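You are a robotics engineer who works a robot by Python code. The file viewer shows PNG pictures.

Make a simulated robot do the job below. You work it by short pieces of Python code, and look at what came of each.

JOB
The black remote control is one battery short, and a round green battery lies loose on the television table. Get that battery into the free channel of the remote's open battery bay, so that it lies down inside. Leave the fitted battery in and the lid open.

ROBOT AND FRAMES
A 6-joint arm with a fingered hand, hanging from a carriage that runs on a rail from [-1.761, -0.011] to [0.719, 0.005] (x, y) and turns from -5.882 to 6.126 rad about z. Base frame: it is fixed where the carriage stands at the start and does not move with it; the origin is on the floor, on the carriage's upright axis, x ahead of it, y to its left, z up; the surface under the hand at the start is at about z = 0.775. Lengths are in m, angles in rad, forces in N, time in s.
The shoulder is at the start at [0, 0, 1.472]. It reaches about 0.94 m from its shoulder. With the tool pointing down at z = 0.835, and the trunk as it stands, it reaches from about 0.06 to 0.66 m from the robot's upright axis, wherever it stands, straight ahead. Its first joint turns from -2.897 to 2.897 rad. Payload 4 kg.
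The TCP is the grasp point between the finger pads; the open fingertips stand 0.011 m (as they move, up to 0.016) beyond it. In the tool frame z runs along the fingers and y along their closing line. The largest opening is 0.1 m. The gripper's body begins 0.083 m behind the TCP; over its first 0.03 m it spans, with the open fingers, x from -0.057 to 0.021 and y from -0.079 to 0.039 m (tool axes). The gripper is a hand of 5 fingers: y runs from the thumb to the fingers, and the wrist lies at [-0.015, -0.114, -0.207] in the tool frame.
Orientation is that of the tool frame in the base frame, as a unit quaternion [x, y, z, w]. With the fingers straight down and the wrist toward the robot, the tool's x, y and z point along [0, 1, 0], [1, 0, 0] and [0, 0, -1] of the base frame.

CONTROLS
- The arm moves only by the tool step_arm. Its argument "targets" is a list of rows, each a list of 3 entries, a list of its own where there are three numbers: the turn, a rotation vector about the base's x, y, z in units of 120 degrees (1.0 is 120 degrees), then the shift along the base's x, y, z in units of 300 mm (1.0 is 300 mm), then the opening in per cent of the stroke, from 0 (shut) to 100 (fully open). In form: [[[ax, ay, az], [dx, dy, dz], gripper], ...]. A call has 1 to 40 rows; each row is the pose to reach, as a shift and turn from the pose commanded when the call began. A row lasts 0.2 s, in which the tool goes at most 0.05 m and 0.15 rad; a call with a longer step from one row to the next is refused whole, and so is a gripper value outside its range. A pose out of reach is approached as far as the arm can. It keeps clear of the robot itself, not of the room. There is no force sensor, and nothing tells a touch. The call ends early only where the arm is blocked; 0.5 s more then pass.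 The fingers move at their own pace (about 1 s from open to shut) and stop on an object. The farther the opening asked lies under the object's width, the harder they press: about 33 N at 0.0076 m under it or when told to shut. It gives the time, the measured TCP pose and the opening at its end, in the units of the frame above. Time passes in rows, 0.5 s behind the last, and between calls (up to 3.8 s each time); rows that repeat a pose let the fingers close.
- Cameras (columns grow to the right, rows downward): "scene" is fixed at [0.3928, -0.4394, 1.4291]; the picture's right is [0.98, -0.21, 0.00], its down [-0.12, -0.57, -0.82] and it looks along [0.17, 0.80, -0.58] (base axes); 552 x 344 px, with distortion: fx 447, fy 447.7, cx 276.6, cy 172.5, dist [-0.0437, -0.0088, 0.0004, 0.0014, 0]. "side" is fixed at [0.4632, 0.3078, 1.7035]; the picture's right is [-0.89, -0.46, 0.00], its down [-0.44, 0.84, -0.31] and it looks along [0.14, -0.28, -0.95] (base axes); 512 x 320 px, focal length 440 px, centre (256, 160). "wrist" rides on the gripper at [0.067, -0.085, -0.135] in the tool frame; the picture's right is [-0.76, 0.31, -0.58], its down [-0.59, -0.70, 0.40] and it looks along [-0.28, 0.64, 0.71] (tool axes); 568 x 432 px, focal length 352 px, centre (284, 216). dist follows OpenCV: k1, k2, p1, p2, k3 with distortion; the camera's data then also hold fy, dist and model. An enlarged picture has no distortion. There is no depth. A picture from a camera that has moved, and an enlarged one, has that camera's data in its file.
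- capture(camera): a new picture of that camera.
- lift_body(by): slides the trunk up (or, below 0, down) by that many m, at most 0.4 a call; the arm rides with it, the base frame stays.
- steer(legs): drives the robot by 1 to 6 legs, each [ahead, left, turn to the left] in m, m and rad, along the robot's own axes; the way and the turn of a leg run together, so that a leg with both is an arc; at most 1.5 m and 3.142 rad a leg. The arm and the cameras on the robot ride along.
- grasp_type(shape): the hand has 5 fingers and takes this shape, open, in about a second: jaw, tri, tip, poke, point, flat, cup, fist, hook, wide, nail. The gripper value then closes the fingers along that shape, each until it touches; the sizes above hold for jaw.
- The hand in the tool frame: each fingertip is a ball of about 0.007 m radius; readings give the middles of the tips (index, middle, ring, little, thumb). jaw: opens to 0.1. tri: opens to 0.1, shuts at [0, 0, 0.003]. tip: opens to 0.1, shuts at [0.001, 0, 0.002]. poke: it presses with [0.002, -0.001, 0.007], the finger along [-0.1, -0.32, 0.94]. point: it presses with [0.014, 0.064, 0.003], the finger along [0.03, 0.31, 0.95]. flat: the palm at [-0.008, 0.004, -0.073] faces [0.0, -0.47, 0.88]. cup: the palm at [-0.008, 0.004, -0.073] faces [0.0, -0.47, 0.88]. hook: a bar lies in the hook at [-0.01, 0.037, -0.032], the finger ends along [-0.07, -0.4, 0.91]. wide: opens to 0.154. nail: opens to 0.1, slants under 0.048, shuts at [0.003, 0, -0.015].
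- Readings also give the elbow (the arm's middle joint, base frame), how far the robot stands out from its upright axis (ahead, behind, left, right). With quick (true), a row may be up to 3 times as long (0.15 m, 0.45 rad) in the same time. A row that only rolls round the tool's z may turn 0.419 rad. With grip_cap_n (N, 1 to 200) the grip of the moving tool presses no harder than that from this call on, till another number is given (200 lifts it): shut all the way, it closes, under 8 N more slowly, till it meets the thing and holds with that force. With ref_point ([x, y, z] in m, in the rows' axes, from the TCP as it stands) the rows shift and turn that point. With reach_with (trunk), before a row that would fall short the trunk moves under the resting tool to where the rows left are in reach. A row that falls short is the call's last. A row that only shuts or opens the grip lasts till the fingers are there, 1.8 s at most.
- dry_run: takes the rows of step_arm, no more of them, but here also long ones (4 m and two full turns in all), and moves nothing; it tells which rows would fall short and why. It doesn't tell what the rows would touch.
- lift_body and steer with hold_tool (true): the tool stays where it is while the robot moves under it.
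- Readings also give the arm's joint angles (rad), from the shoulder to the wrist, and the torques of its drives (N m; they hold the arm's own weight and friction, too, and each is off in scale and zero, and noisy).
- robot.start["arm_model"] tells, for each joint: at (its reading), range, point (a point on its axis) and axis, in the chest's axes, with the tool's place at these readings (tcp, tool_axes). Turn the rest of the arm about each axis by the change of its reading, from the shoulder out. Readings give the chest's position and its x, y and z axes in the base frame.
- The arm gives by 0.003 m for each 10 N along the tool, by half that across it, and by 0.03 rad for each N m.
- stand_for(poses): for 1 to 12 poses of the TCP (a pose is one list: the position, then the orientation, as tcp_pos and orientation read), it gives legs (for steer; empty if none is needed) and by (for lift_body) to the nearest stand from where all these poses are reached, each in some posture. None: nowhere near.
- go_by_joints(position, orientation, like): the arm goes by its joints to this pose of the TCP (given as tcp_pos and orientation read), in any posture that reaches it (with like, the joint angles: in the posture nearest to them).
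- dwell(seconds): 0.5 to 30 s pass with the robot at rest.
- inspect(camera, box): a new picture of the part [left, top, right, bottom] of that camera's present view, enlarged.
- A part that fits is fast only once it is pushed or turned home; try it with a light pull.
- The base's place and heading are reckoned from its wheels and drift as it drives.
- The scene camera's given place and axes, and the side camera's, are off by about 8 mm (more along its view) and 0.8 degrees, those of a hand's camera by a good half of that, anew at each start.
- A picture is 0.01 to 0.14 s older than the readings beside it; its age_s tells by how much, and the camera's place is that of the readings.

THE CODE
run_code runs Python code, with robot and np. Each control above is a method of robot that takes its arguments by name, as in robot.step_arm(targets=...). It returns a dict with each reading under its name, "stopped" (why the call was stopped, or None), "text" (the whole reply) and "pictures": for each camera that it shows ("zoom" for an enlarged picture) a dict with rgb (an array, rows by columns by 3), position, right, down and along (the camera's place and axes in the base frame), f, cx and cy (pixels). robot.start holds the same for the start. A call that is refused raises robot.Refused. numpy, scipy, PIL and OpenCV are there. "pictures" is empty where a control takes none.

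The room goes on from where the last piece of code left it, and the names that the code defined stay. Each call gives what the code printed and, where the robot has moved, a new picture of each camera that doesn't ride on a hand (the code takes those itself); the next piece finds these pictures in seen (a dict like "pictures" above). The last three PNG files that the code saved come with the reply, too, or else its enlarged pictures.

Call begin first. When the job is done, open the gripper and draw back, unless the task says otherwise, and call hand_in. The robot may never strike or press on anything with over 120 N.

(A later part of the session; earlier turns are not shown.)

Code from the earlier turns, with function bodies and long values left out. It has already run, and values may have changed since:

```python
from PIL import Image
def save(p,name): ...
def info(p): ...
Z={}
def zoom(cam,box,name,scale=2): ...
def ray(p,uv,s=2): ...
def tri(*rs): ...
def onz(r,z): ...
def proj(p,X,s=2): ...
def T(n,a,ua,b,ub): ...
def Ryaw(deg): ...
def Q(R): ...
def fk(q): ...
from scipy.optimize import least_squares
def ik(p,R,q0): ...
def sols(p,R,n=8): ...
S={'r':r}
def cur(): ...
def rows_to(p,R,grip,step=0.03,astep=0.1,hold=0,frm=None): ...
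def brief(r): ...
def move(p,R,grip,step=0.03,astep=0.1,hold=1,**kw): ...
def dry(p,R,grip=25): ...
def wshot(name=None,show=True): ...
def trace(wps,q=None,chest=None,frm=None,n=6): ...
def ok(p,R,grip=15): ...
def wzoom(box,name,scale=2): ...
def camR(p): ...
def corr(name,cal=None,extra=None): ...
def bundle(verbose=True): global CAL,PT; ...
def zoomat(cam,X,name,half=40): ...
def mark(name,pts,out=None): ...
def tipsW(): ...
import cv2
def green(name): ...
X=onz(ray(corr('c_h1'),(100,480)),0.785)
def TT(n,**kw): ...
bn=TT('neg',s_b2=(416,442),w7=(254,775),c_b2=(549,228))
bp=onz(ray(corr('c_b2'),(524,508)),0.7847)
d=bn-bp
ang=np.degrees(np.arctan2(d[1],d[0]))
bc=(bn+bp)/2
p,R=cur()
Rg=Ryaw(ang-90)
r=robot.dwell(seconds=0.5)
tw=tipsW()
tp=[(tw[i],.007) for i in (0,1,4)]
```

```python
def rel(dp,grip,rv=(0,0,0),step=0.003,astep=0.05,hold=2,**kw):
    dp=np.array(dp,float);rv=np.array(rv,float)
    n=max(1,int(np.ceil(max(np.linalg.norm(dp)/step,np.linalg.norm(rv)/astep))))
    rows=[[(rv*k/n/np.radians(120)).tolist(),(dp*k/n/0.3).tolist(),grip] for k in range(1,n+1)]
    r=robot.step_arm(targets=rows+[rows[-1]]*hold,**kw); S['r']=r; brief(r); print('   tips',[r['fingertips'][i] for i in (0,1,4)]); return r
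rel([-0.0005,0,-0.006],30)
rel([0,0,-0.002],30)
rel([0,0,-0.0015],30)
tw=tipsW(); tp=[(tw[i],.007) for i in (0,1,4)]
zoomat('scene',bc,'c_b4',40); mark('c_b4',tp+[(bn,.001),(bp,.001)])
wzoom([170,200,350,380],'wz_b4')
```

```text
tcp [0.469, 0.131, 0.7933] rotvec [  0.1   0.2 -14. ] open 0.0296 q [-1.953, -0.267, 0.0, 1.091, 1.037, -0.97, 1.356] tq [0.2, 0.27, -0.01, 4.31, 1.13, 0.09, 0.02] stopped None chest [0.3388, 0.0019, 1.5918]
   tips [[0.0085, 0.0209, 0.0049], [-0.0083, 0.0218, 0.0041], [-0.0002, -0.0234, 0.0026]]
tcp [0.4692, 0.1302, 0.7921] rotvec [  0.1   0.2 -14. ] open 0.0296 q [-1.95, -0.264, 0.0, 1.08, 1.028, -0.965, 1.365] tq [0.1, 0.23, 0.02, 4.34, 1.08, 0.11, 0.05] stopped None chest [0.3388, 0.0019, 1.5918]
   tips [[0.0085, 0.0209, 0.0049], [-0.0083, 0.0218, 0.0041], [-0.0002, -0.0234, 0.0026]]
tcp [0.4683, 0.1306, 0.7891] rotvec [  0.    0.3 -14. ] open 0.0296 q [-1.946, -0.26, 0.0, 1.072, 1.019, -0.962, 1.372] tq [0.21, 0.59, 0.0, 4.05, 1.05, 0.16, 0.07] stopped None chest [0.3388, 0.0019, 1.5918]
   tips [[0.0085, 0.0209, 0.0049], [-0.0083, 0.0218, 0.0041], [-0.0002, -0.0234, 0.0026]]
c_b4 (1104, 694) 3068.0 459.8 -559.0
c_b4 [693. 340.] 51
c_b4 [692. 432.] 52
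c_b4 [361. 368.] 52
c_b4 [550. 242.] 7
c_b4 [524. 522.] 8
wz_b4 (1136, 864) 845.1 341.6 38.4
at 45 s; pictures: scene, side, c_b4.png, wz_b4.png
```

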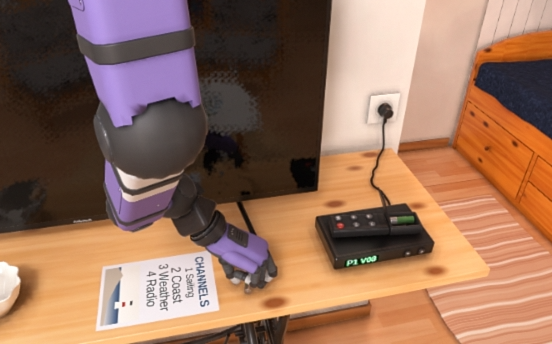

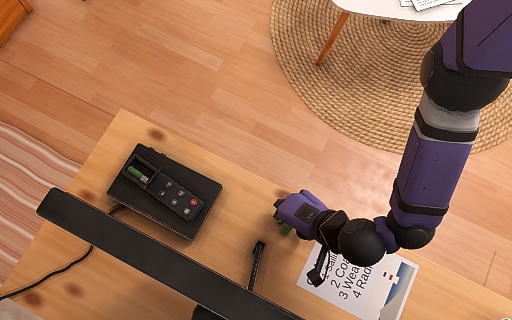

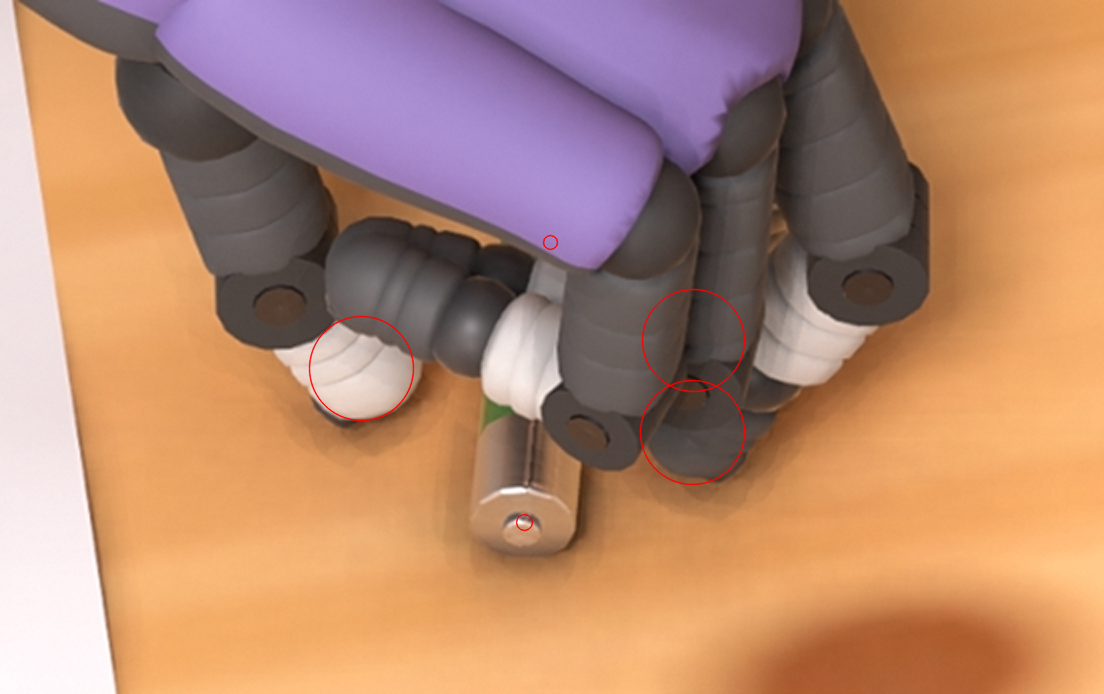

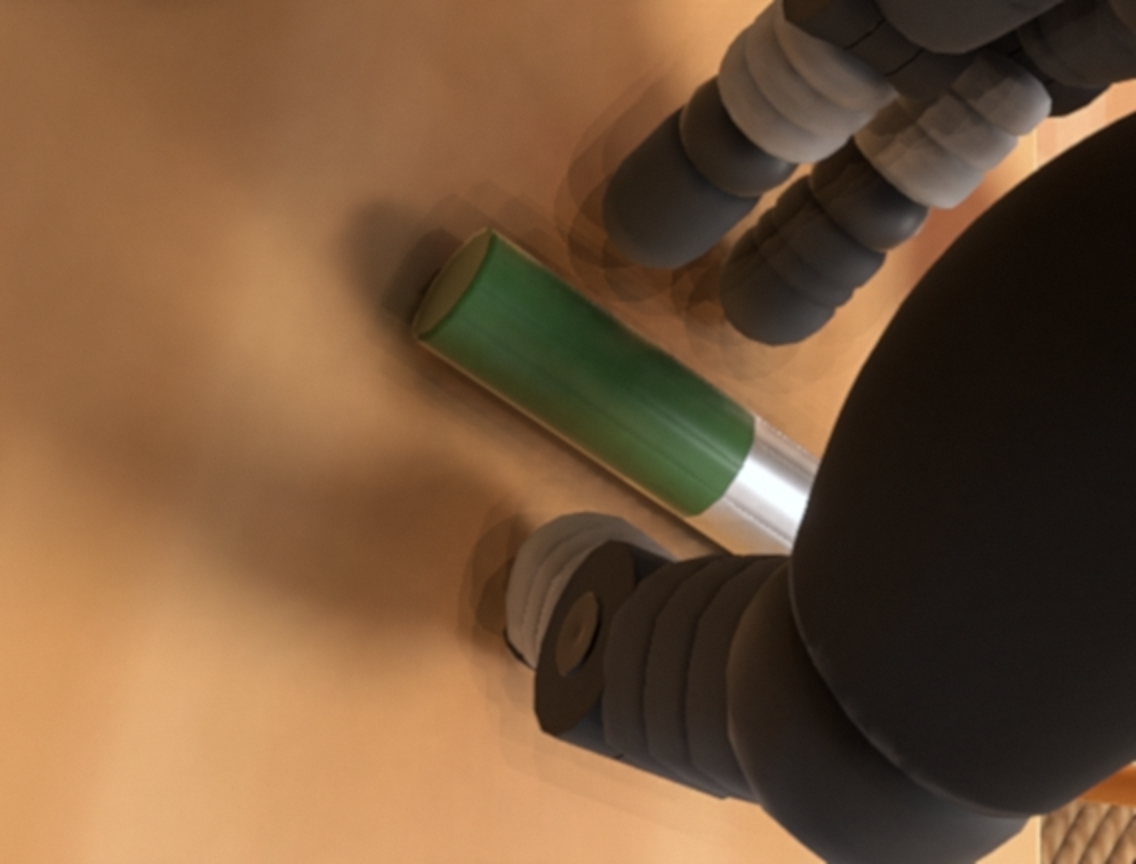

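```python
rel([0,0,-0.001],30)
rel([0,0,0],20,hold=1,grip_cap_n=6)
rel([0,0,0],0,hold=6,grip_cap_n=6)
zoomat('scene',bc,'c_b4',40)
wzoom([170,200,350,380],'wz_b5')
```

```text
tcp [0.4693, 0.1317, 0.7886] rotvec [  0.    0.3 -14. ] open 0.0296 q [-1.944, -0.258, 0.0, 1.066, 1.014, -0.958, 1.375] tq [0.21, 0.29, 0.04, 4.2, 1.15, 0.15, 0.03] stopped None chest [0.3389, 0.0019, 1.5918]
   tips [[0.0085, 0.0209, 0.0049], [-0.0083, 0.0218, 0.0041], [-0.0002, -0.0234, 0.0026]]
tcp [0.4694, 0.1315, 0.7887] rotvec [  0.    0.3 -14. ] open 0.0214 q [-1.944, -0.258, 0.0, 1.066, 1.014, -0.958, 1.375] tq [0.3, 0.6, 0.08, 3.85, 1.05, 0.16, 0.06] stopped None chest [0.3388, 0.0019, 1.5918]
   tips [[0.0084, 0.0166, 0.0037], [-0.009, 0.0166, 0.0037], [-0.0006, -0.0181, 0.0028]]
tcp [0.4693, 0.1316, 0.7887] rotvec [  0.1   0.2 -14. ] open 0.0122 q [-1.944, -0.258, 0.0, 1.066, 1.014, -0.958, 1.375] tq [0.22, 0.57, 0.12, 3.88, 1.01, 0.17, 0.07] stopped None chest [0.3388, 0.0019, 1.5918]
   tips [[0.0082, 0.013, 0.0026], [-0.0086, 0.0118, 0.0027], [-0.0005, -0.0118, 0.0032]]
c_b4 (1104, 694) 3068.0 459.8 -559.0
wz_b5 (1136, 864) 845.1 341.6 38.4
at 49 s; pictures: scene, side, c_b4.png, wz_b5.png
```

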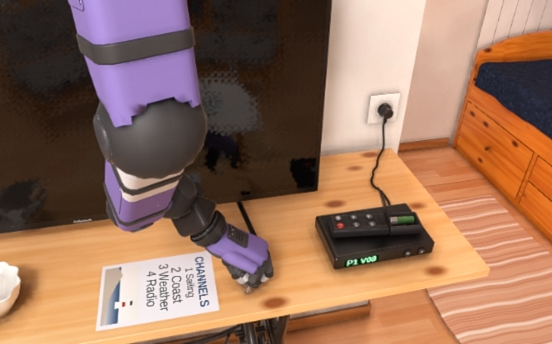

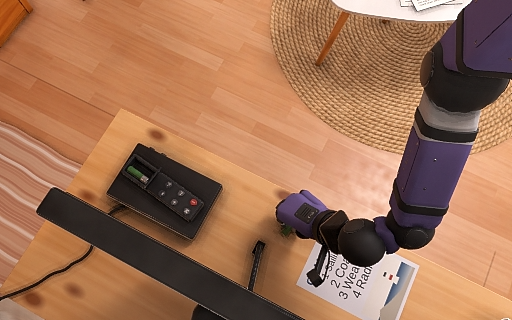

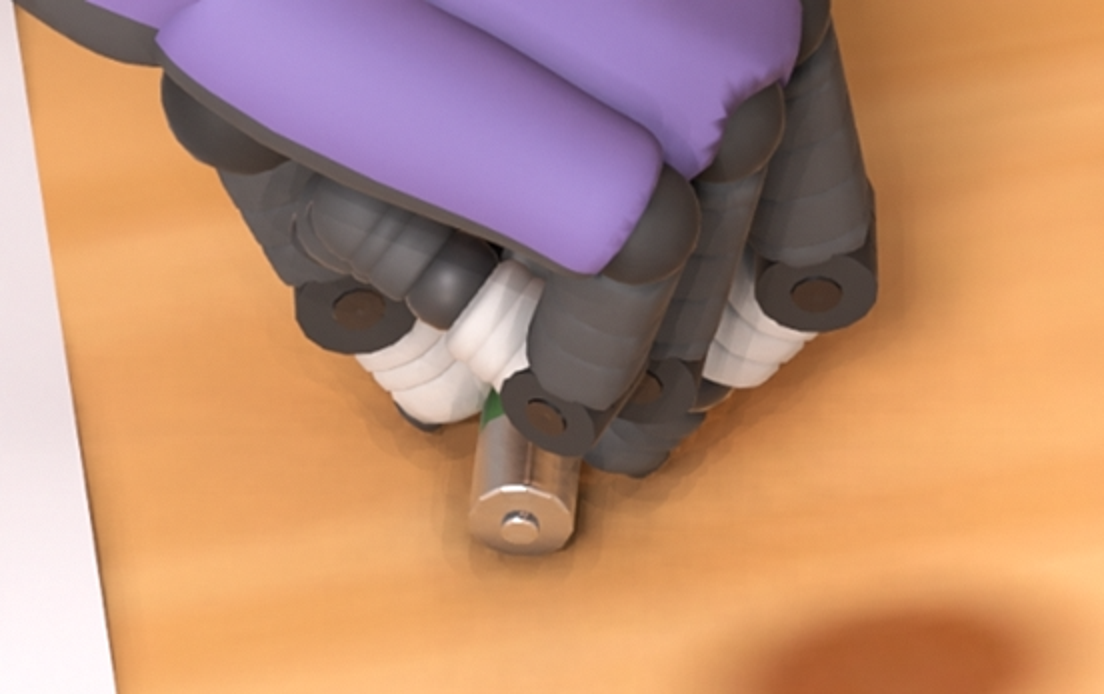

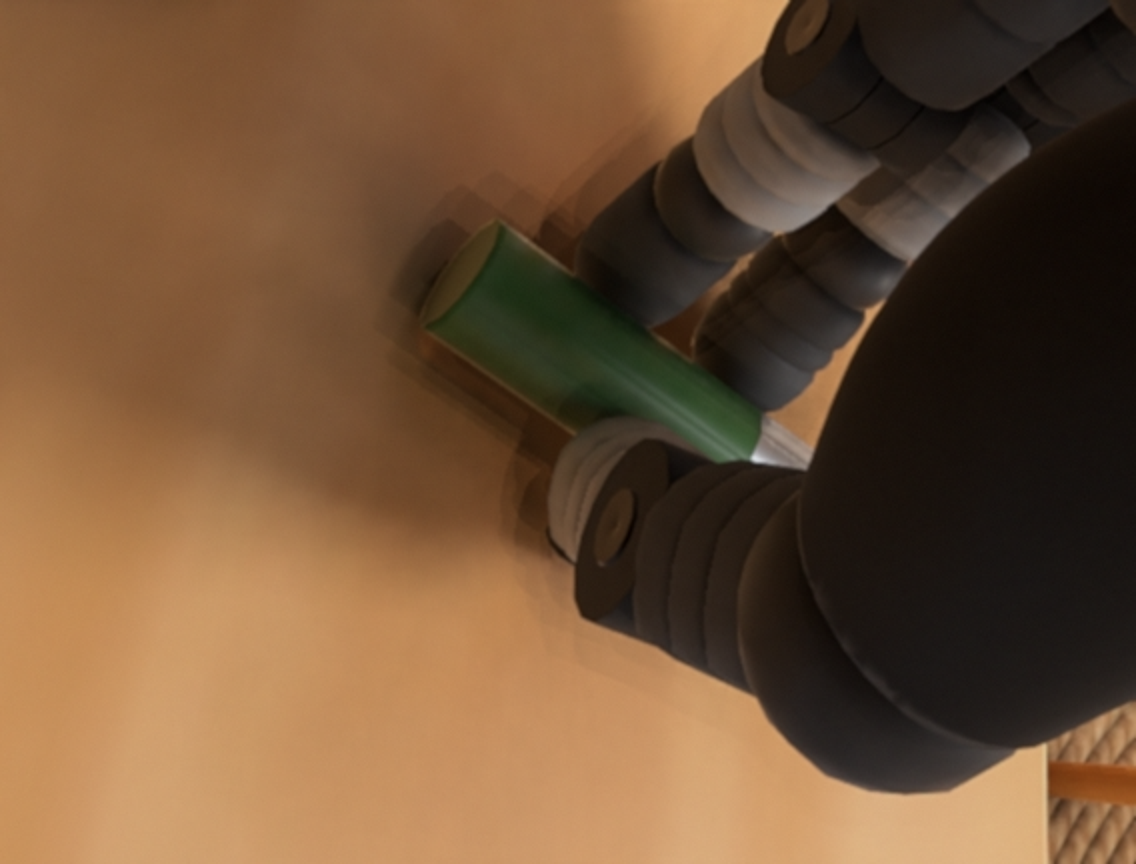

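```python
print(green('wz_b5'))
rel([0,0,0.012],0,step=0.003)
wzoom([170,200,350,380],'wz_b6'); print(green('wz_b6'))
rel([0,0,0.02],0,step=0.006)
r=robot.dwell(seconds=1.0); S['r']=r
wzoom([170,200,350,380],'wz_b6'); print(green('wz_b6'))
zoomat('scene',cur()[0],'c_b6',40)
zoomat('side',cur()[0],'s_b6',40)
```

```text
(array([692.5652, 405.4248]), np.int32(1803))
tcp [0.4694, 0.1319, 0.7985] rotvec [  0.1   0.4 -14. ] open 0.0125 q [-1.962, -0.278, 0.0, 1.124, 1.068, -0.988, 1.326] tq [0.22, 0.24, 0.02, 3.89, 1.05, 0.23, 0.09] stopped None chest [0.3388, 0.0019, 1.5918]
   tips [[0.0082, 0.013, 0.0026], [-0.0086, 0.0118, 0.0027], [-0.0005, -0.0118, 0.0032]]
wz_b6 (1136, 864) 845.1 341.6 38.4
(array([666.044 , 389.3973]), np.int32(2935))
tcp [0.4696, 0.1308, 0.819] rotvec [  0.    0.3 -14. ] open 0.0125 q [-1.993, -0.307, 0.0, 1.225, 1.18, -1.037, 1.223] tq [0.55, 0.54, 0.01, 4.12, 0.9, 0.37, 0.08] stopped None chest [0.3388, 0.0019, 1.5918]
   tips [[0.0082, 0.013, 0.0026], [-0.0086, 0.0118, 0.0027], [-0.0005, -0.0118, 0.0032]]
wz_b6 (1136, 864) 845.1 341.6 38.4
(array([640.7343, 376.5691]), np.int32(3862))
c_b6 (1104, 694) 3071.0 460.0 -477.0
s_b6 (1024, 640) 2813.4 32.0 -236.8
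at 53 s; pictures: scene, side, wz_b6.png, c_b6.png, s_b6.png
```

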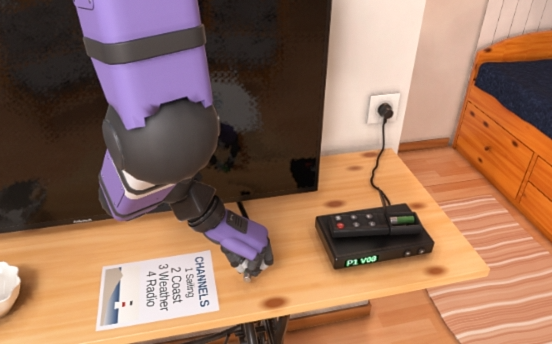

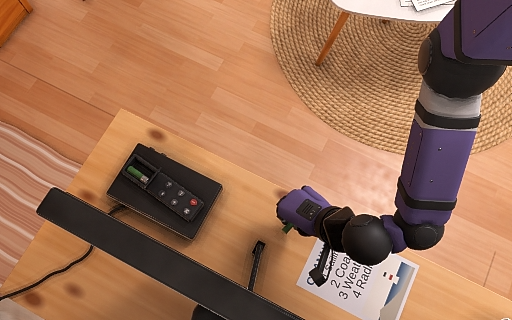

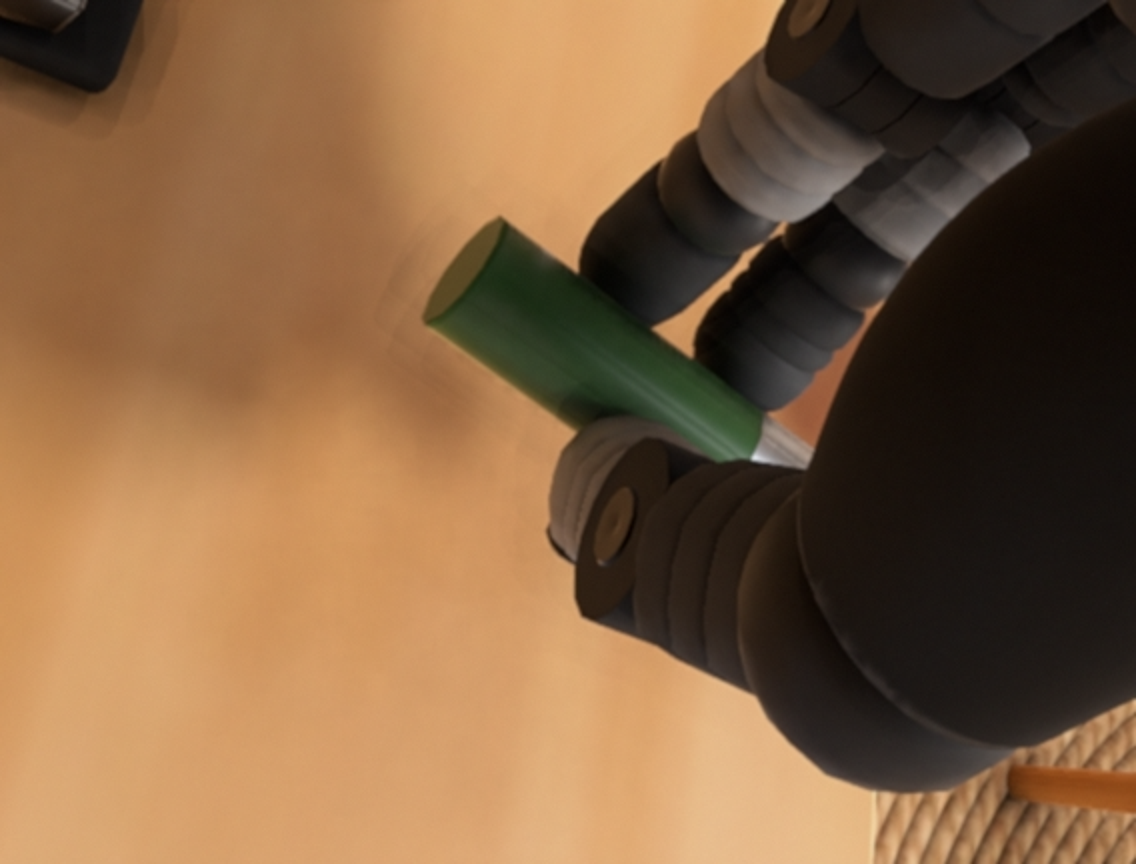

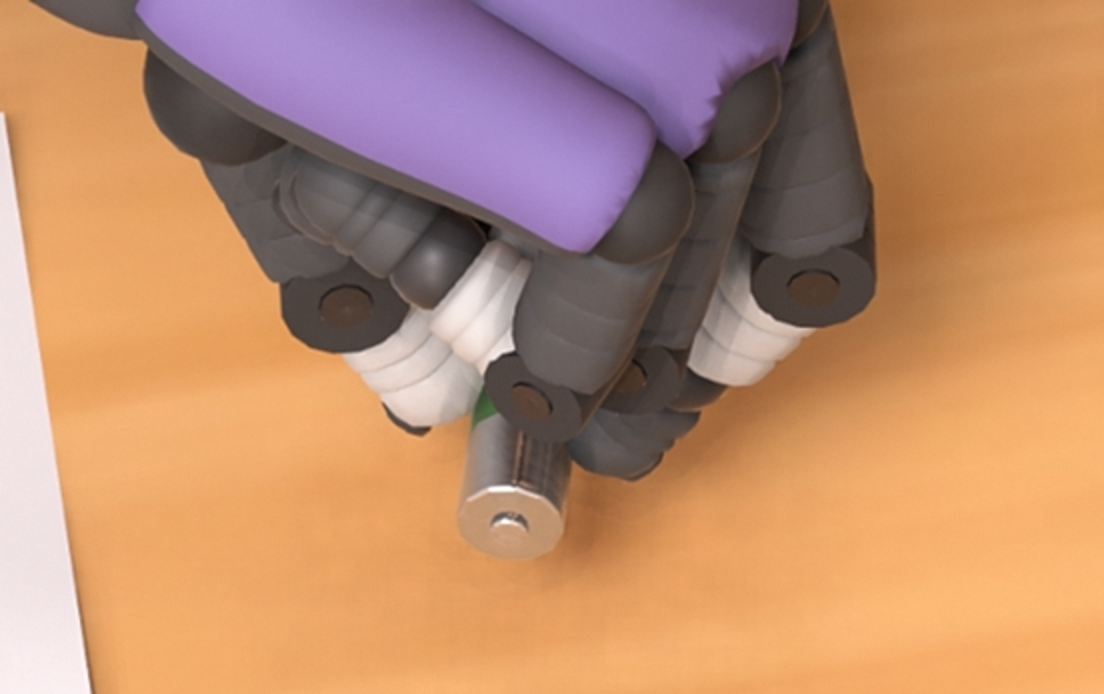

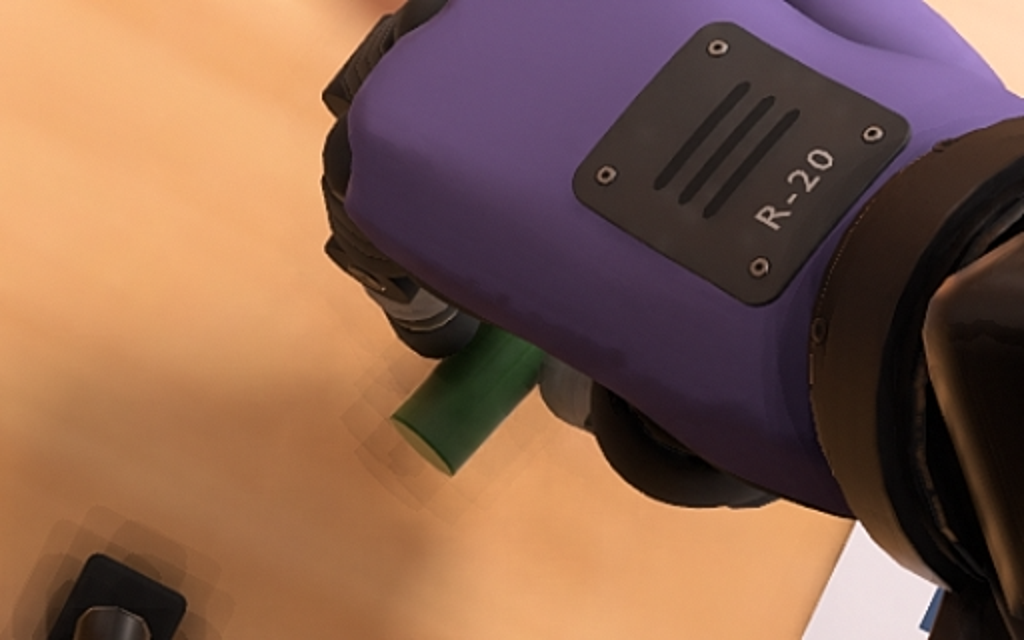

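```python
p,R=cur()
hn=TT('neg',wz_b6=(463,270),s_b6=(423,445)); print('tool',R.T@(hn-p))
hp=onz(ray(corr('c_b6'),(511,522)),hn[2]); print('pos tool',R.T@(hp-p),np.linalg.norm(hp-hn))
B={}
B['far_out']=TT('far-out inner',s_bay=(113,385),c_bay=(665,312),wz_bay=(737,566))
B['near_out']=TT('near-out inner',s_bay=(262,215),c_bay=(755,478),wz_bay=(655,757))
B['near_lid']=TT('near-lid inner',s_bay=(522,408),c_bay=(374,497),wz_bay=(371,577))
B['fit_neg']=TT('fit -',s_bay=(180,365),c_bay=(668,405),wz_bay=(675,623))
B['fit_band']=TT('fit band',s_bay=(345,490),c_bay=(434,416),wz_bay=(510,517))
B['fit_pos']=TT('fit +',s_bay=(413,533),wz_bay=(443,475))
for n in ('s_bay','c_bay','wz_bay'):
    im=Z[n]['rgb'].astype(float)/255; im=np.clip(im*2.2,0,1)**0.7
    Image.fromarray((im*255).astype('uint8')).resize((im.shape[1]*2,im.shape[0]*2),Image.BICUBIC).save(n+'_b.png')
```

```text
neg [0.476  0.1547 0.8152] [0.0007, 0.0007]
tool [0.0246 0.0005 0.0037]
pos tool [-0.0234 -0.0015  0.0038] 0.047979830611824335
far-out inner [0.8247 0.1969 0.8347] [0.0004, 0.0008, 0.001]
near-out inner [0.8203 0.1607 0.8331] [0.0006, 0.0005, 0.0006]
near-lid inner [0.7655 0.1691 0.8323] [0.0004, 0.0004, 0.0008]
fit - [0.8215 0.1874 0.8244] [0.0004, 0.0006, 0.0006]
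fit band [0.7867 0.1927 0.8237] [0.0005, 0.0002, 0.0003]
fit + [0.7728 0.1938 0.8245] [0.0005, 0.0005]
at 53 s; pictures: s_bay_b.png, c_bay_b.png, wz_bay_b.png
```

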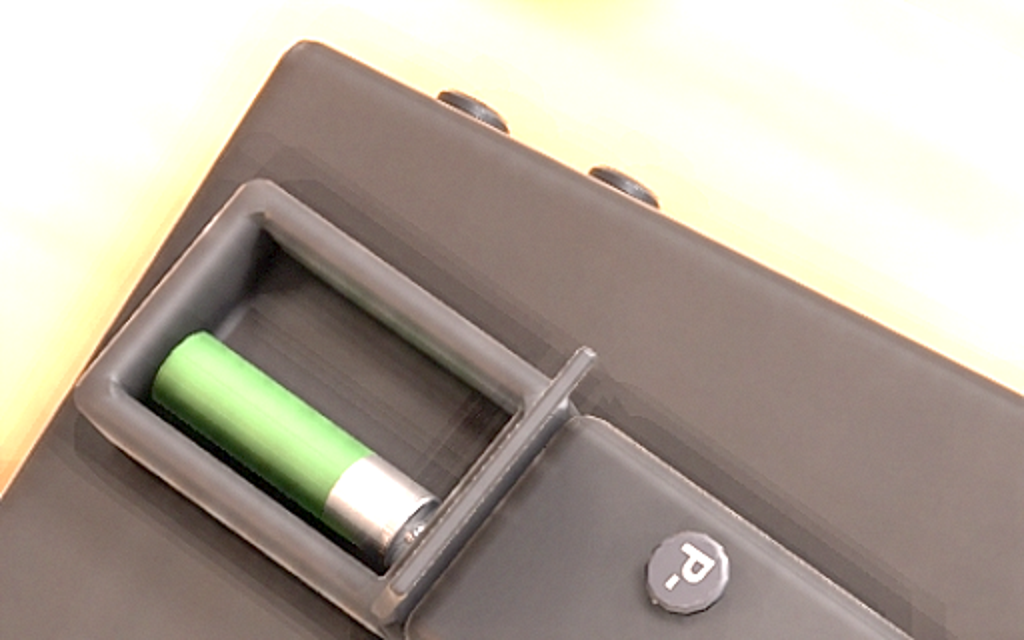

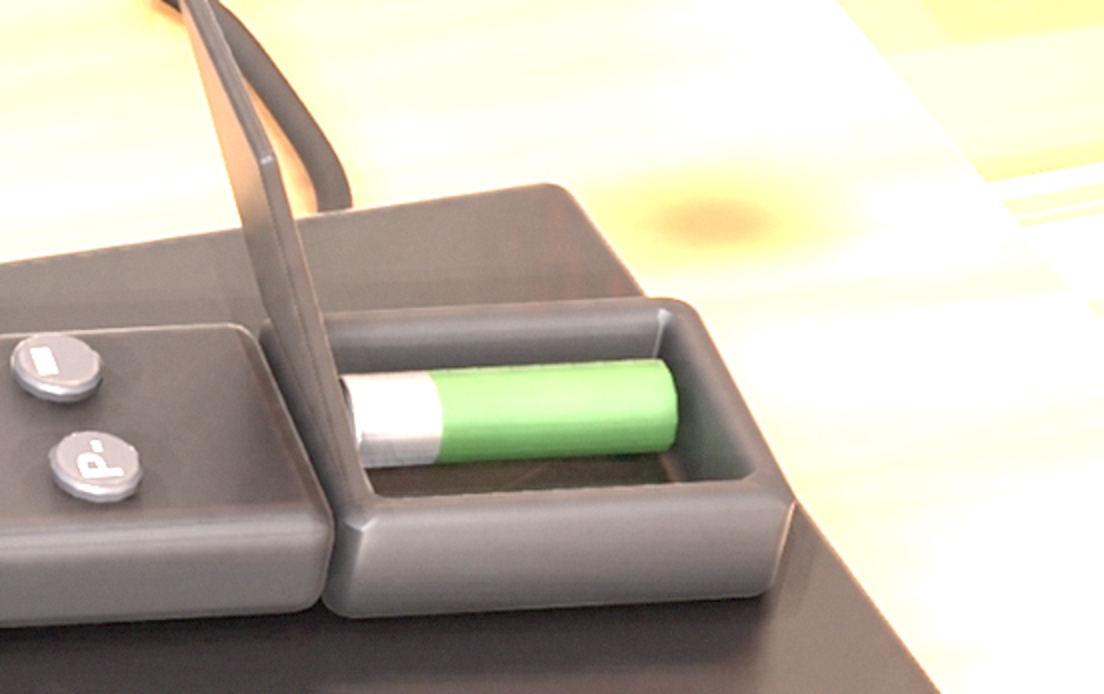

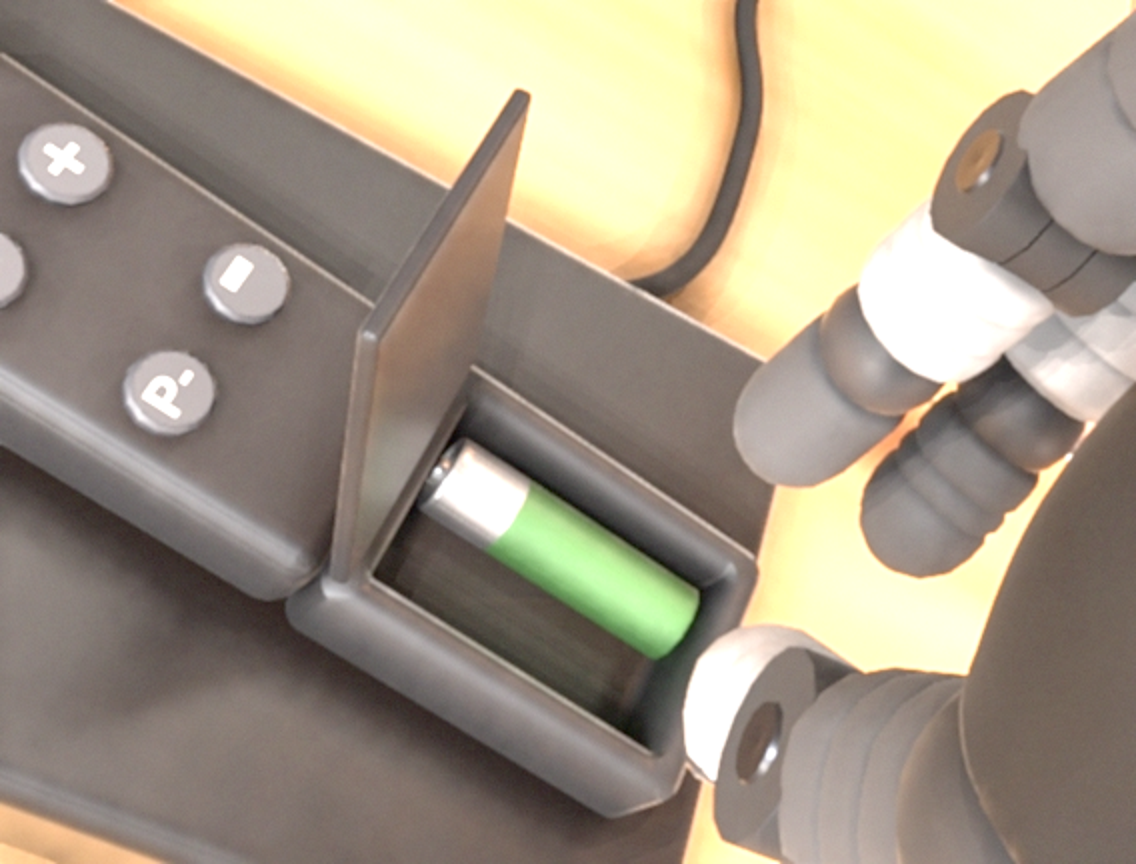

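```python
a=np.radians(-7.7); U=np.array([np.cos(a),np.sin(a),0]); V=np.array([-np.sin(a),np.cos(a),0]); O=B['fit_neg'].copy()
def uv(X): d=np.array(X)-O; return np.array([d@U,d@V,X[2]])
for k in B: print(k,uv(B[k]))
CH=O-0.0254*U-0.0165*V; print(CH)
wps=[([0.52,0.115,0.86],Ryaw(-10)),([0.60,0.10,0.91],Ryaw(0)),([0.68,0.11,0.95],Ryaw(35)),([0.79,0.135,0.96],Ryaw(82))]
q=trace(wps,n=4)
trace([([CH[0],CH[1],0.846],Ryaw(82))],q=q,chest=np.array(S['r']['chest position'])-[0,0,0.06],frm=(np.array([0.79,0.135,0.90]),Ryaw(82)),n=3)
```

```text
far_out [0.0018 0.0098 0.8347]
near_out [ 0.0023 -0.0266  0.8331]
near_lid [-0.0531 -0.0256  0.8323]
fit_neg [0.     0.     0.8244]
fit_band [-0.0353  0.0006  0.8237]
fit_pos [-0.0492 -0.0001  0.8245]
[0.7942 0.1744 0.8244]
[0.482 0.127 0.829] [-1.9  -0.34  0.    1.29  1.19 -0.99  1.11] 0.0
[0.495 0.123 0.839] [-1.82 -0.36  0.    1.35  1.18 -0.95  1.01] 0.0
[0.507 0.119 0.85 ] [-1.72 -0.39  0.    1.41  1.17 -0.91  0.92] 0.0
[0.52  0.115 0.86 ] [-1.61 -0.41  0.    1.48  1.13 -0.86  0.82] 0.0

[0.54  0.111 0.872] [-1.4  -0.44  0.    1.56  1.02 -0.79  0.67] 0.0
[0.56  0.108 0.885] [-1.19 -0.45  0.    1.63  0.89 -0.73  0.52] 0.0
[0.58  0.104 0.898] [-0.97 -0.46  0.    1.69  0.73 -0.7   0.38] 0.0
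[0.6  0.1  0.91] [-0.77 -0.45  0.    1.74  0.58 -0.7   0.26] 0.0

[0.62  0.103 0.92 ] [-0.49 -0.44  0.    1.77  0.27 -0.7   0.1 ] 0.0
[0.64  0.105 0.93 ] [-0.25 -0.4   0.    1.78 -0.04 -0.74 -0.01] 0.0
[0.66  0.108 0.94 ] [-0.07 -0.34  0.    1.77 -0.33 -0.79 -0.07] 0.0
[0.68 0.11 0.95] [ 0.05 -0.25  0.    1.73 -0.6  -0.85 -0.09] 0.0

[0.708 0.116 0.952] [ 0.13 -0.1   0.    1.6  -0.87 -0.88 -0.09] 0.0
[0.735 0.122 0.955] [ 0.15  0.06  0.    1.42 -1.08 -0.89 -0.12] 0.0
[0.763 0.129 0.958] [ 0.15  0.23  0.    1.2  -1.21 -0.89 -0.21] 0.0
[0.79  0.135 0.96 ] [ 0.13  0.42  0.    0.9  -1.25 -0.88 -0.39] 0.0

[0.791 0.148 0.882] [ 0.09  0.43  0.    0.83 -1.14 -0.85 -0.48] 0.0
[0.793 0.161 0.864] [ 0.05  0.45  0.    0.73 -1.04 -0.8  -0.57] 0.0
[0.794 0.174 0.846] [ 0.01  0.49  0.    0.6  -0.94 -0.74 -0.67] 0.0
at 53 s; pictures: none, as the robot has not moved
```

```python
for p,R in wps:
    if not ok(p,R,0): break
    move(p,R,0,step=0.012,astep=0.05,hold=1)
r=robot.dwell(seconds=0.5); S['r']=r; brief(r)
wshot('w8')
wzoom([170,200,350,380],'wz_b7')
```

```text
tcp [0.521, 0.113, 0.8605] rotvec [ 0.2 -0.2 -9.8] open 0.0125 q [-1.625, -0.417, 0.0, 1.484, 1.141, -0.867, 0.822] tq [-0.12, -0.84, 0.09, 5.31, 0.9, 0.51, 0.09] stopped None chest [0.3388, 0.0019, 1.5918]
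tcp [0.5992, 0.1003, 0.9109] rotvec [-0.1 -0.1 -0.2] open 0.0125 q [-0.803, -0.454, 0.0, 1.738, 0.611, -0.705, 0.267] tq [-0.18, 0.15, -0.15, 7.21, 0.37, 0.92, 0.09] stopped None chest [0.3389, 0.0019, 1.5918]
tcp [0.6789, 0.1117, 0.9499] rotvec [-0.1 -0.1 35.3] open 0.0124 q [0.045, -0.253, 0.0, 1.731, -0.595, -0.85, -0.087] tq [0.64, 4.72, 0.07, 7.85, -0.22, 0.93, 0.11] stopped None chest [0.3388, 0.0019, 1.5918]
tcp [0.7908, 0.135, 0.961] rotvec [ 0.2  0.2 81.6] open 0.0124 q [0.126, 0.424, 0.0, 0.906, -1.248, -0.885, -0.382] tq [0.14, 17.28, 0.04, 6.39, -0.46, 0.89, 0.02] stopped None chest [0.3388, 0.0019, 1.5918]
tcp [0.791, 0.135, 0.9611] rotvec [ 0.1  0.1 81.6] open 0.0124 q [0.126, 0.424, 0.0, 0.906, -1.248, -0.885, -0.382] tq [0.23, 16.43, 0.1, 6.66, -0.51, 0.78, 0.07] stopped None chest [0.3388, 0.0019, 1.5918]
wz_b7 (1136, 864) 845.1 341.6 38.4
at 64 s; pictures: scene, side, w8.png, wz_b7.png
```

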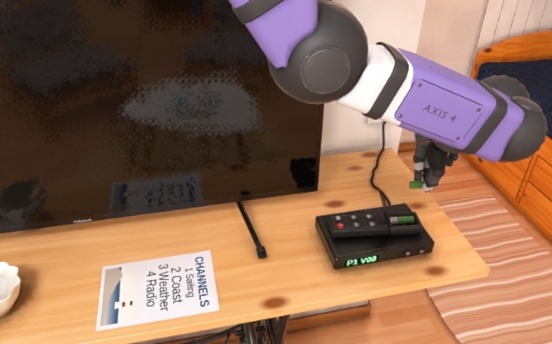

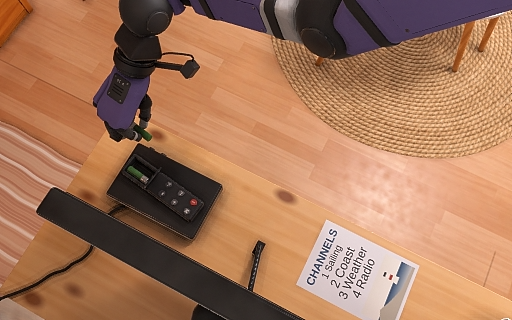

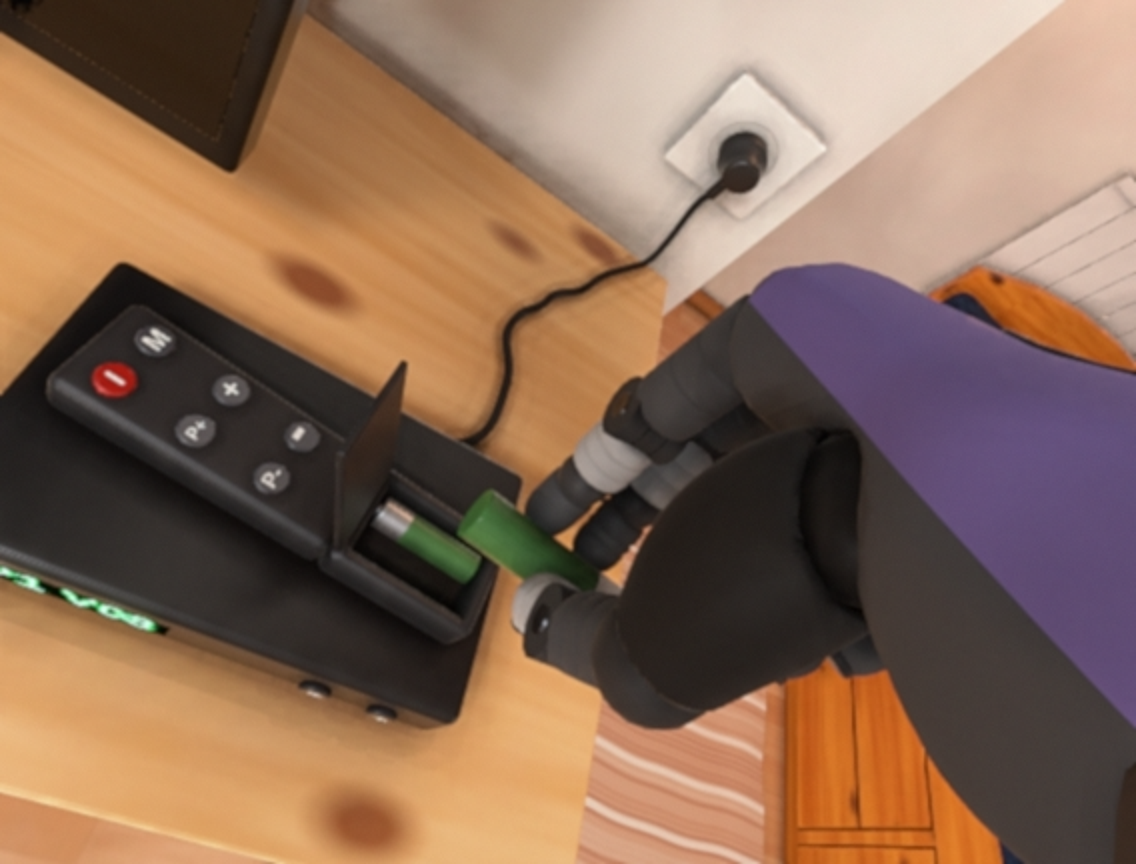

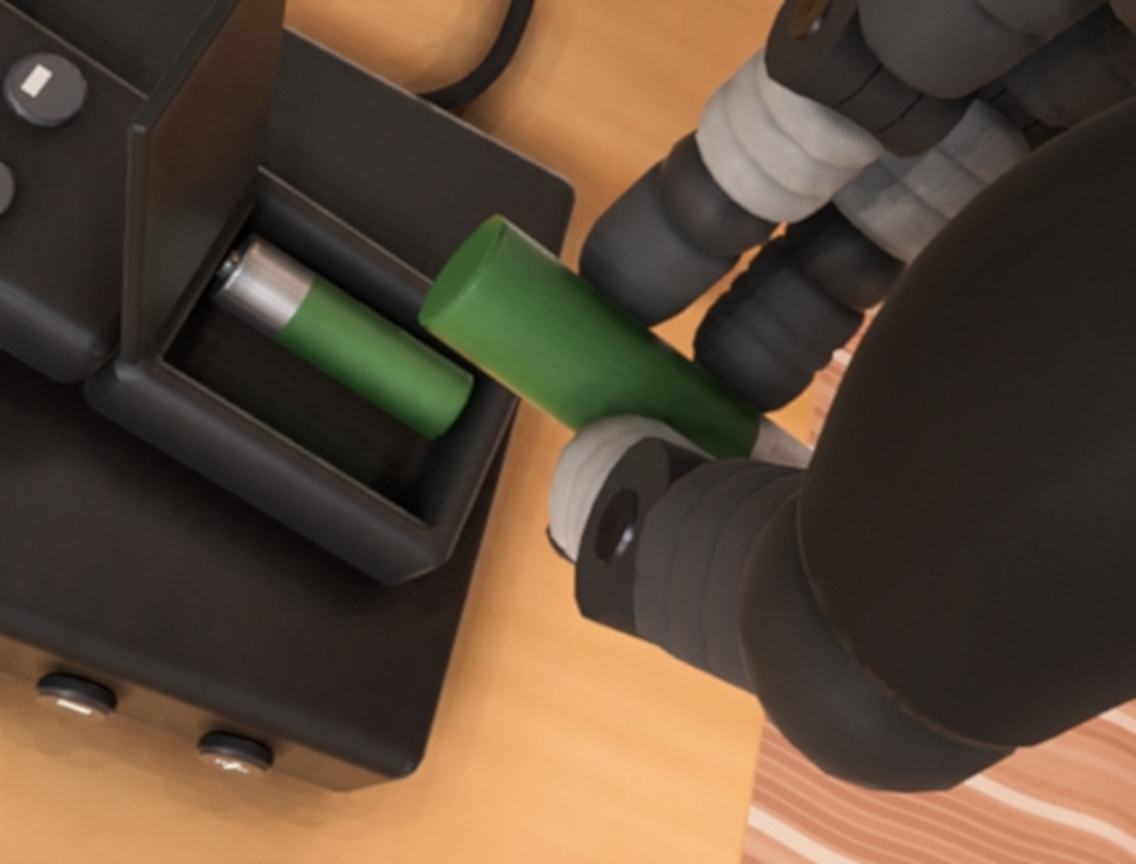

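```python
r=robot.lift_body(by=-0.06); S['r']=r; brief(r)
r=robot.dwell(seconds=0.5); S['r']=r; brief(r)
Rp=Ryaw(82.3-1.0)
tgt=np.array([CH[0]+0.002,CH[1],0.875])
if ok(tgt,Rp,0): move(tgt,Rp,0,step=0.006,hold=2)
r=robot.dwell(seconds=0.5); S['r']=r; brief(r)
def shots(tag,half=36):
    c=(cur()[0]+CH)/2
    zoomat('scene',c,'c_'+tag,half); zoomat('side',c,'s_'+tag,half); wzoom([150,200,350,380],'wz_'+tag)
shots('p1',42)
```

```text
tcp [0.7907, 0.1343, 0.9002] rotvec [ 0.2  0.2 81.6] open 0.0124 q [0.126, 0.426, 0.0, 0.904, -1.248, -0.885, -0.384] tq [0.15, 17.4, 0.0, 6.29, -0.43, 0.87, 0.05] stopped None chest [0.3391, 0.0019, 1.5325]
tcp [0.7907, 0.1344, 0.9] rotvec [ 0.2  0.2 81.6] open 0.0124 q [0.126, 0.426, 0.0, 0.902, -1.248, -0.885, -0.386] tq [0.15, 17.14, 0.12, 6.37, -0.5, 0.77, 0.04] stopped None chest [0.339, 0.0019, 1.5326]
tcp [0.797, 0.1734, 0.8753] rotvec [ 0.2  0.2 81.6] open 0.0124 q [0.023, 0.452, 0.0, 0.775, -1.058, -0.817, -0.506] tq [0.5, 16.85, 0.05, 6.73, -0.74, 0.74, 0.1] stopped None chest [0.339, 0.0019, 1.5326]
tcp [0.7969, 0.1732, 0.8753] rotvec [ 0.1  0.1 81.6] open 0.0124 q [0.024, 0.452, 0.0, 0.777, -1.058, -0.817, -0.506] tq [0.28, 17.09, -0.01, 6.47, -0.68, 0.71, 0.05] stopped None chest [0.339, 0.0019, 1.5326]
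c_p1 (1104, 694) 2904.6 -555.3 -107.1
s_p1 (1024, 640) 2654.2 962.4 132.8
wz_p1 (1136, 864) 845.1 365.6 38.4
at 68 s; pictures: scene, side, c_p1.png, s_p1.png, wz_p1.png
```

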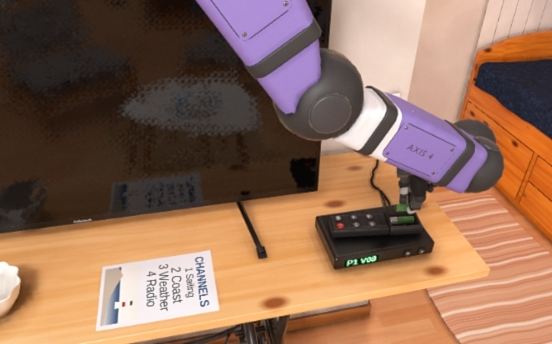

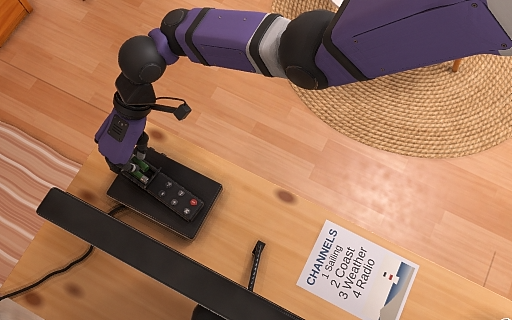

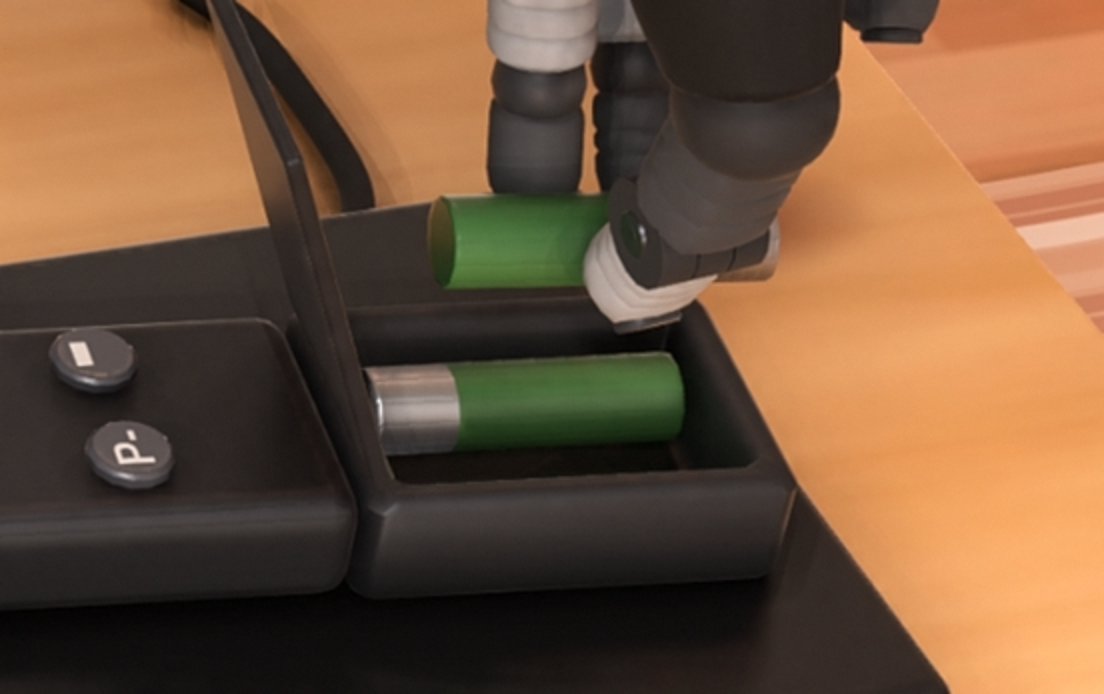

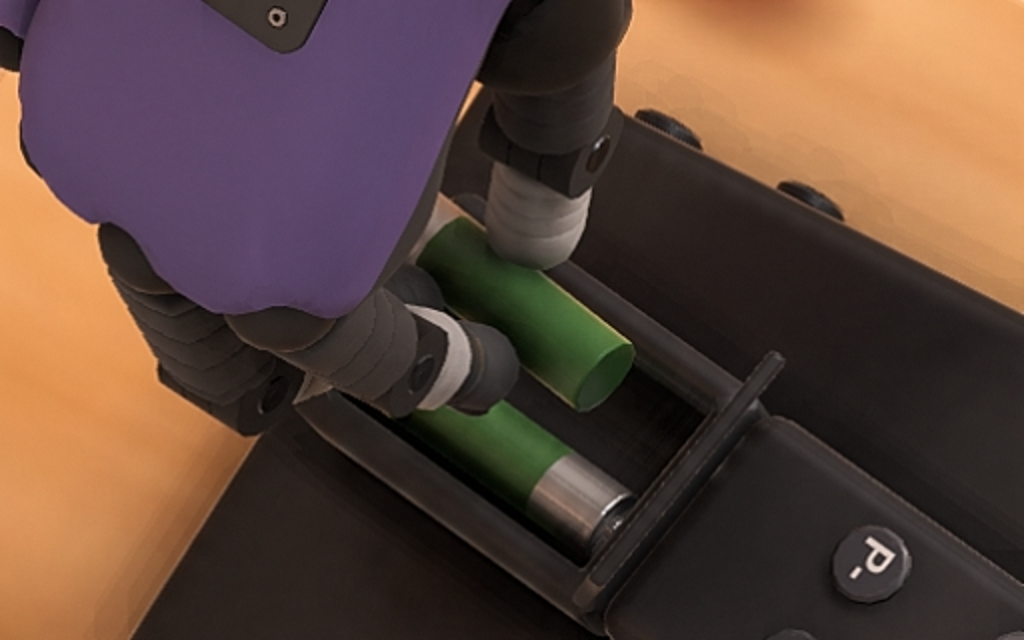

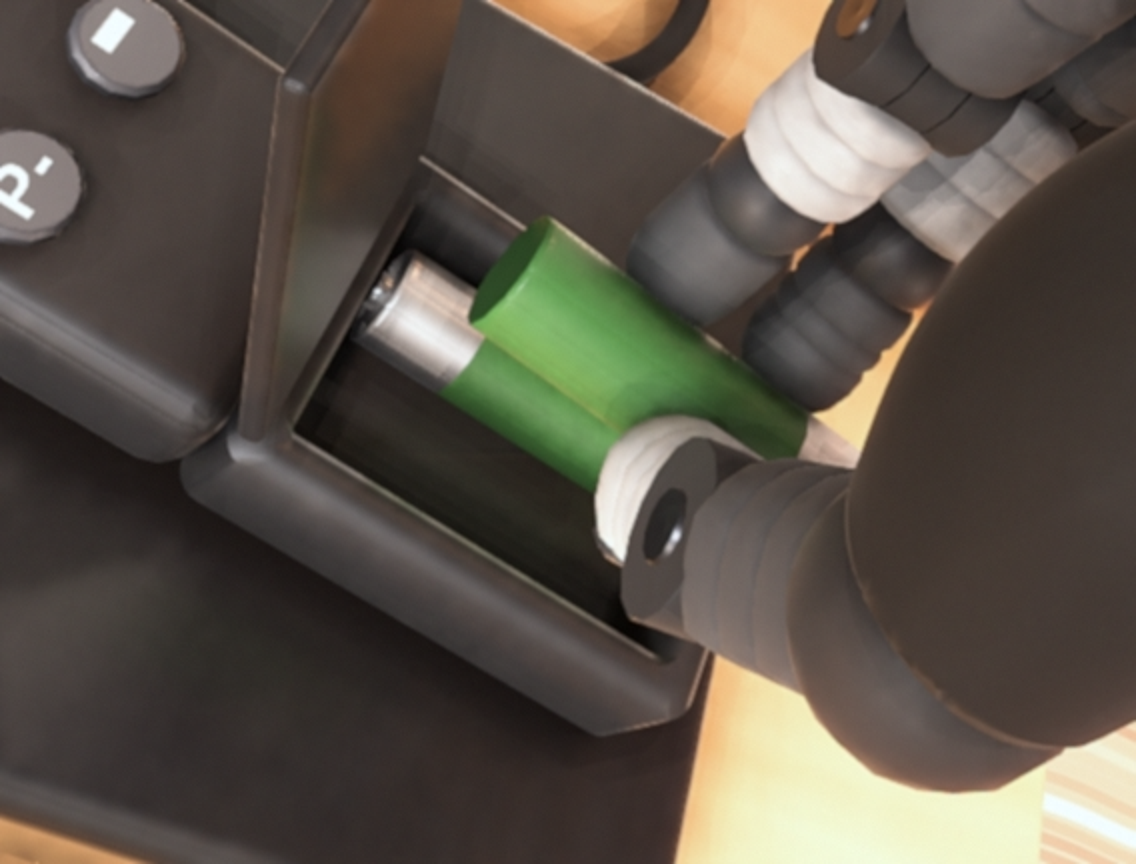

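```python
def linedist(r,a,d):
    o,e=r; n=np.cross(e,d); return abs((o-a)@n)/np.linalg.norm(n)
def fitcyl(ends,sil,x0):
    def f(x):
        a=x[:3]; d=np.array([np.cos(x[3])*np.cos(x[4]),np.sin(x[3])*np.cos(x[4]),np.sin(x[4])]); res=[]
        for k,u in ends: o,e=ray(corr(k),u); res+=list(np.cross(a-o,e))
        for k,u in sil: res.append(linedist(ray(corr(k),u),a,d)-x[5])
        return np.array(res)*1000
    s=least_squares(f,np.r_[x0,a,0,0.007],x_scale=0.001); x=s.x
    print('neg end',uv(x[:3]),'yaw rel',np.degrees(x[3]-a).round(2),'pitch',np.degrees(x[4]).round(2),'r',x[5].round(4),s.fun.round(1)); return x
hn=TT('neg',c_p1=(443,241),s_p1=(606,377),wz_p1=(510,270)); print(uv(hn))
x=fitcyl([('c_p1',(443,241)),('s_p1',(606,377)),('wz_p1',(510,270))],
 [('c_p1',(450,195)),('c_p1',(600,192)),('c_p1',(450,289)),('c_p1',(580,286)),('c_p1',(760,280)),('s_p1',(630,343)),('s_p1',(545,272)),('s_p1',(462,216)),('s_p1',(578,411)),('s_p1',(525,367)),('wz_p1',(552,218)),('wz_p1',(808,415)),('wz_p1',(472,325)),('wz_p1',(615,432))],hn)
print('Pm',TT('Pm',c_p1=(129,454),s_p1=(872,563),wz_p1=(25,186)),PT['Pm'])
print(uv(TT('near_lid',c_p1=(397,483),s_p1=(709,412),wz_p1=(291,434))))
print(uv(TT('near_out',c_p1=(757,463),wz_p1=(664,660))))
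print(uv(TT('fitpos',s_p1=(606,527),wz_p1=(385,293))))
p,R=cur(); print('tcp',uv(p),'neg in tool',R.T@(x[:3]-p))
```

```text
neg [0.7706 0.1787 0.8713] [0.0, 0.0005, 0.0006]
[-0.0493 -0.0154  0.8713]
neg end [-0.0493 -0.0155  0.8713] yaw rel -2.07 pitch -0.62 r 0.0069 [-0.   0.   0.   0.   0.5 -0.1  0.2 -0.5 -0.2 -0.   0.   0.3  0.2 -0.2
 -0.1  0.6 -0.4  0.1 -0.3  0.3 -0.1 -0.3  0. ]
Pm [0.7265 0.1806 0.8355] [0.0004, 0.0005, 0.0008]
Pm [0.7265 0.1806 0.8355] [0.726  0.1803 0.8368]
near_lid [0.7661 0.1695 0.8314] [0.0005, 0.0002, 0.0007]
[-0.0525 -0.0251  0.8314]
near_out [0.8212 0.1614 0.8325] [0.0001, 0.0001]
[ 0.0031 -0.0257  0.8325]
fitpos [0.7734 0.1942 0.8242] [0.0001, 0.0001]
[-0.0487  0.0003  0.8242]
tcp [-0.0225 -0.0173  0.8753] neg in tool [0.0268 0.0016 0.0041]
at 68 s; pictures: none, as the robot has not moved
```

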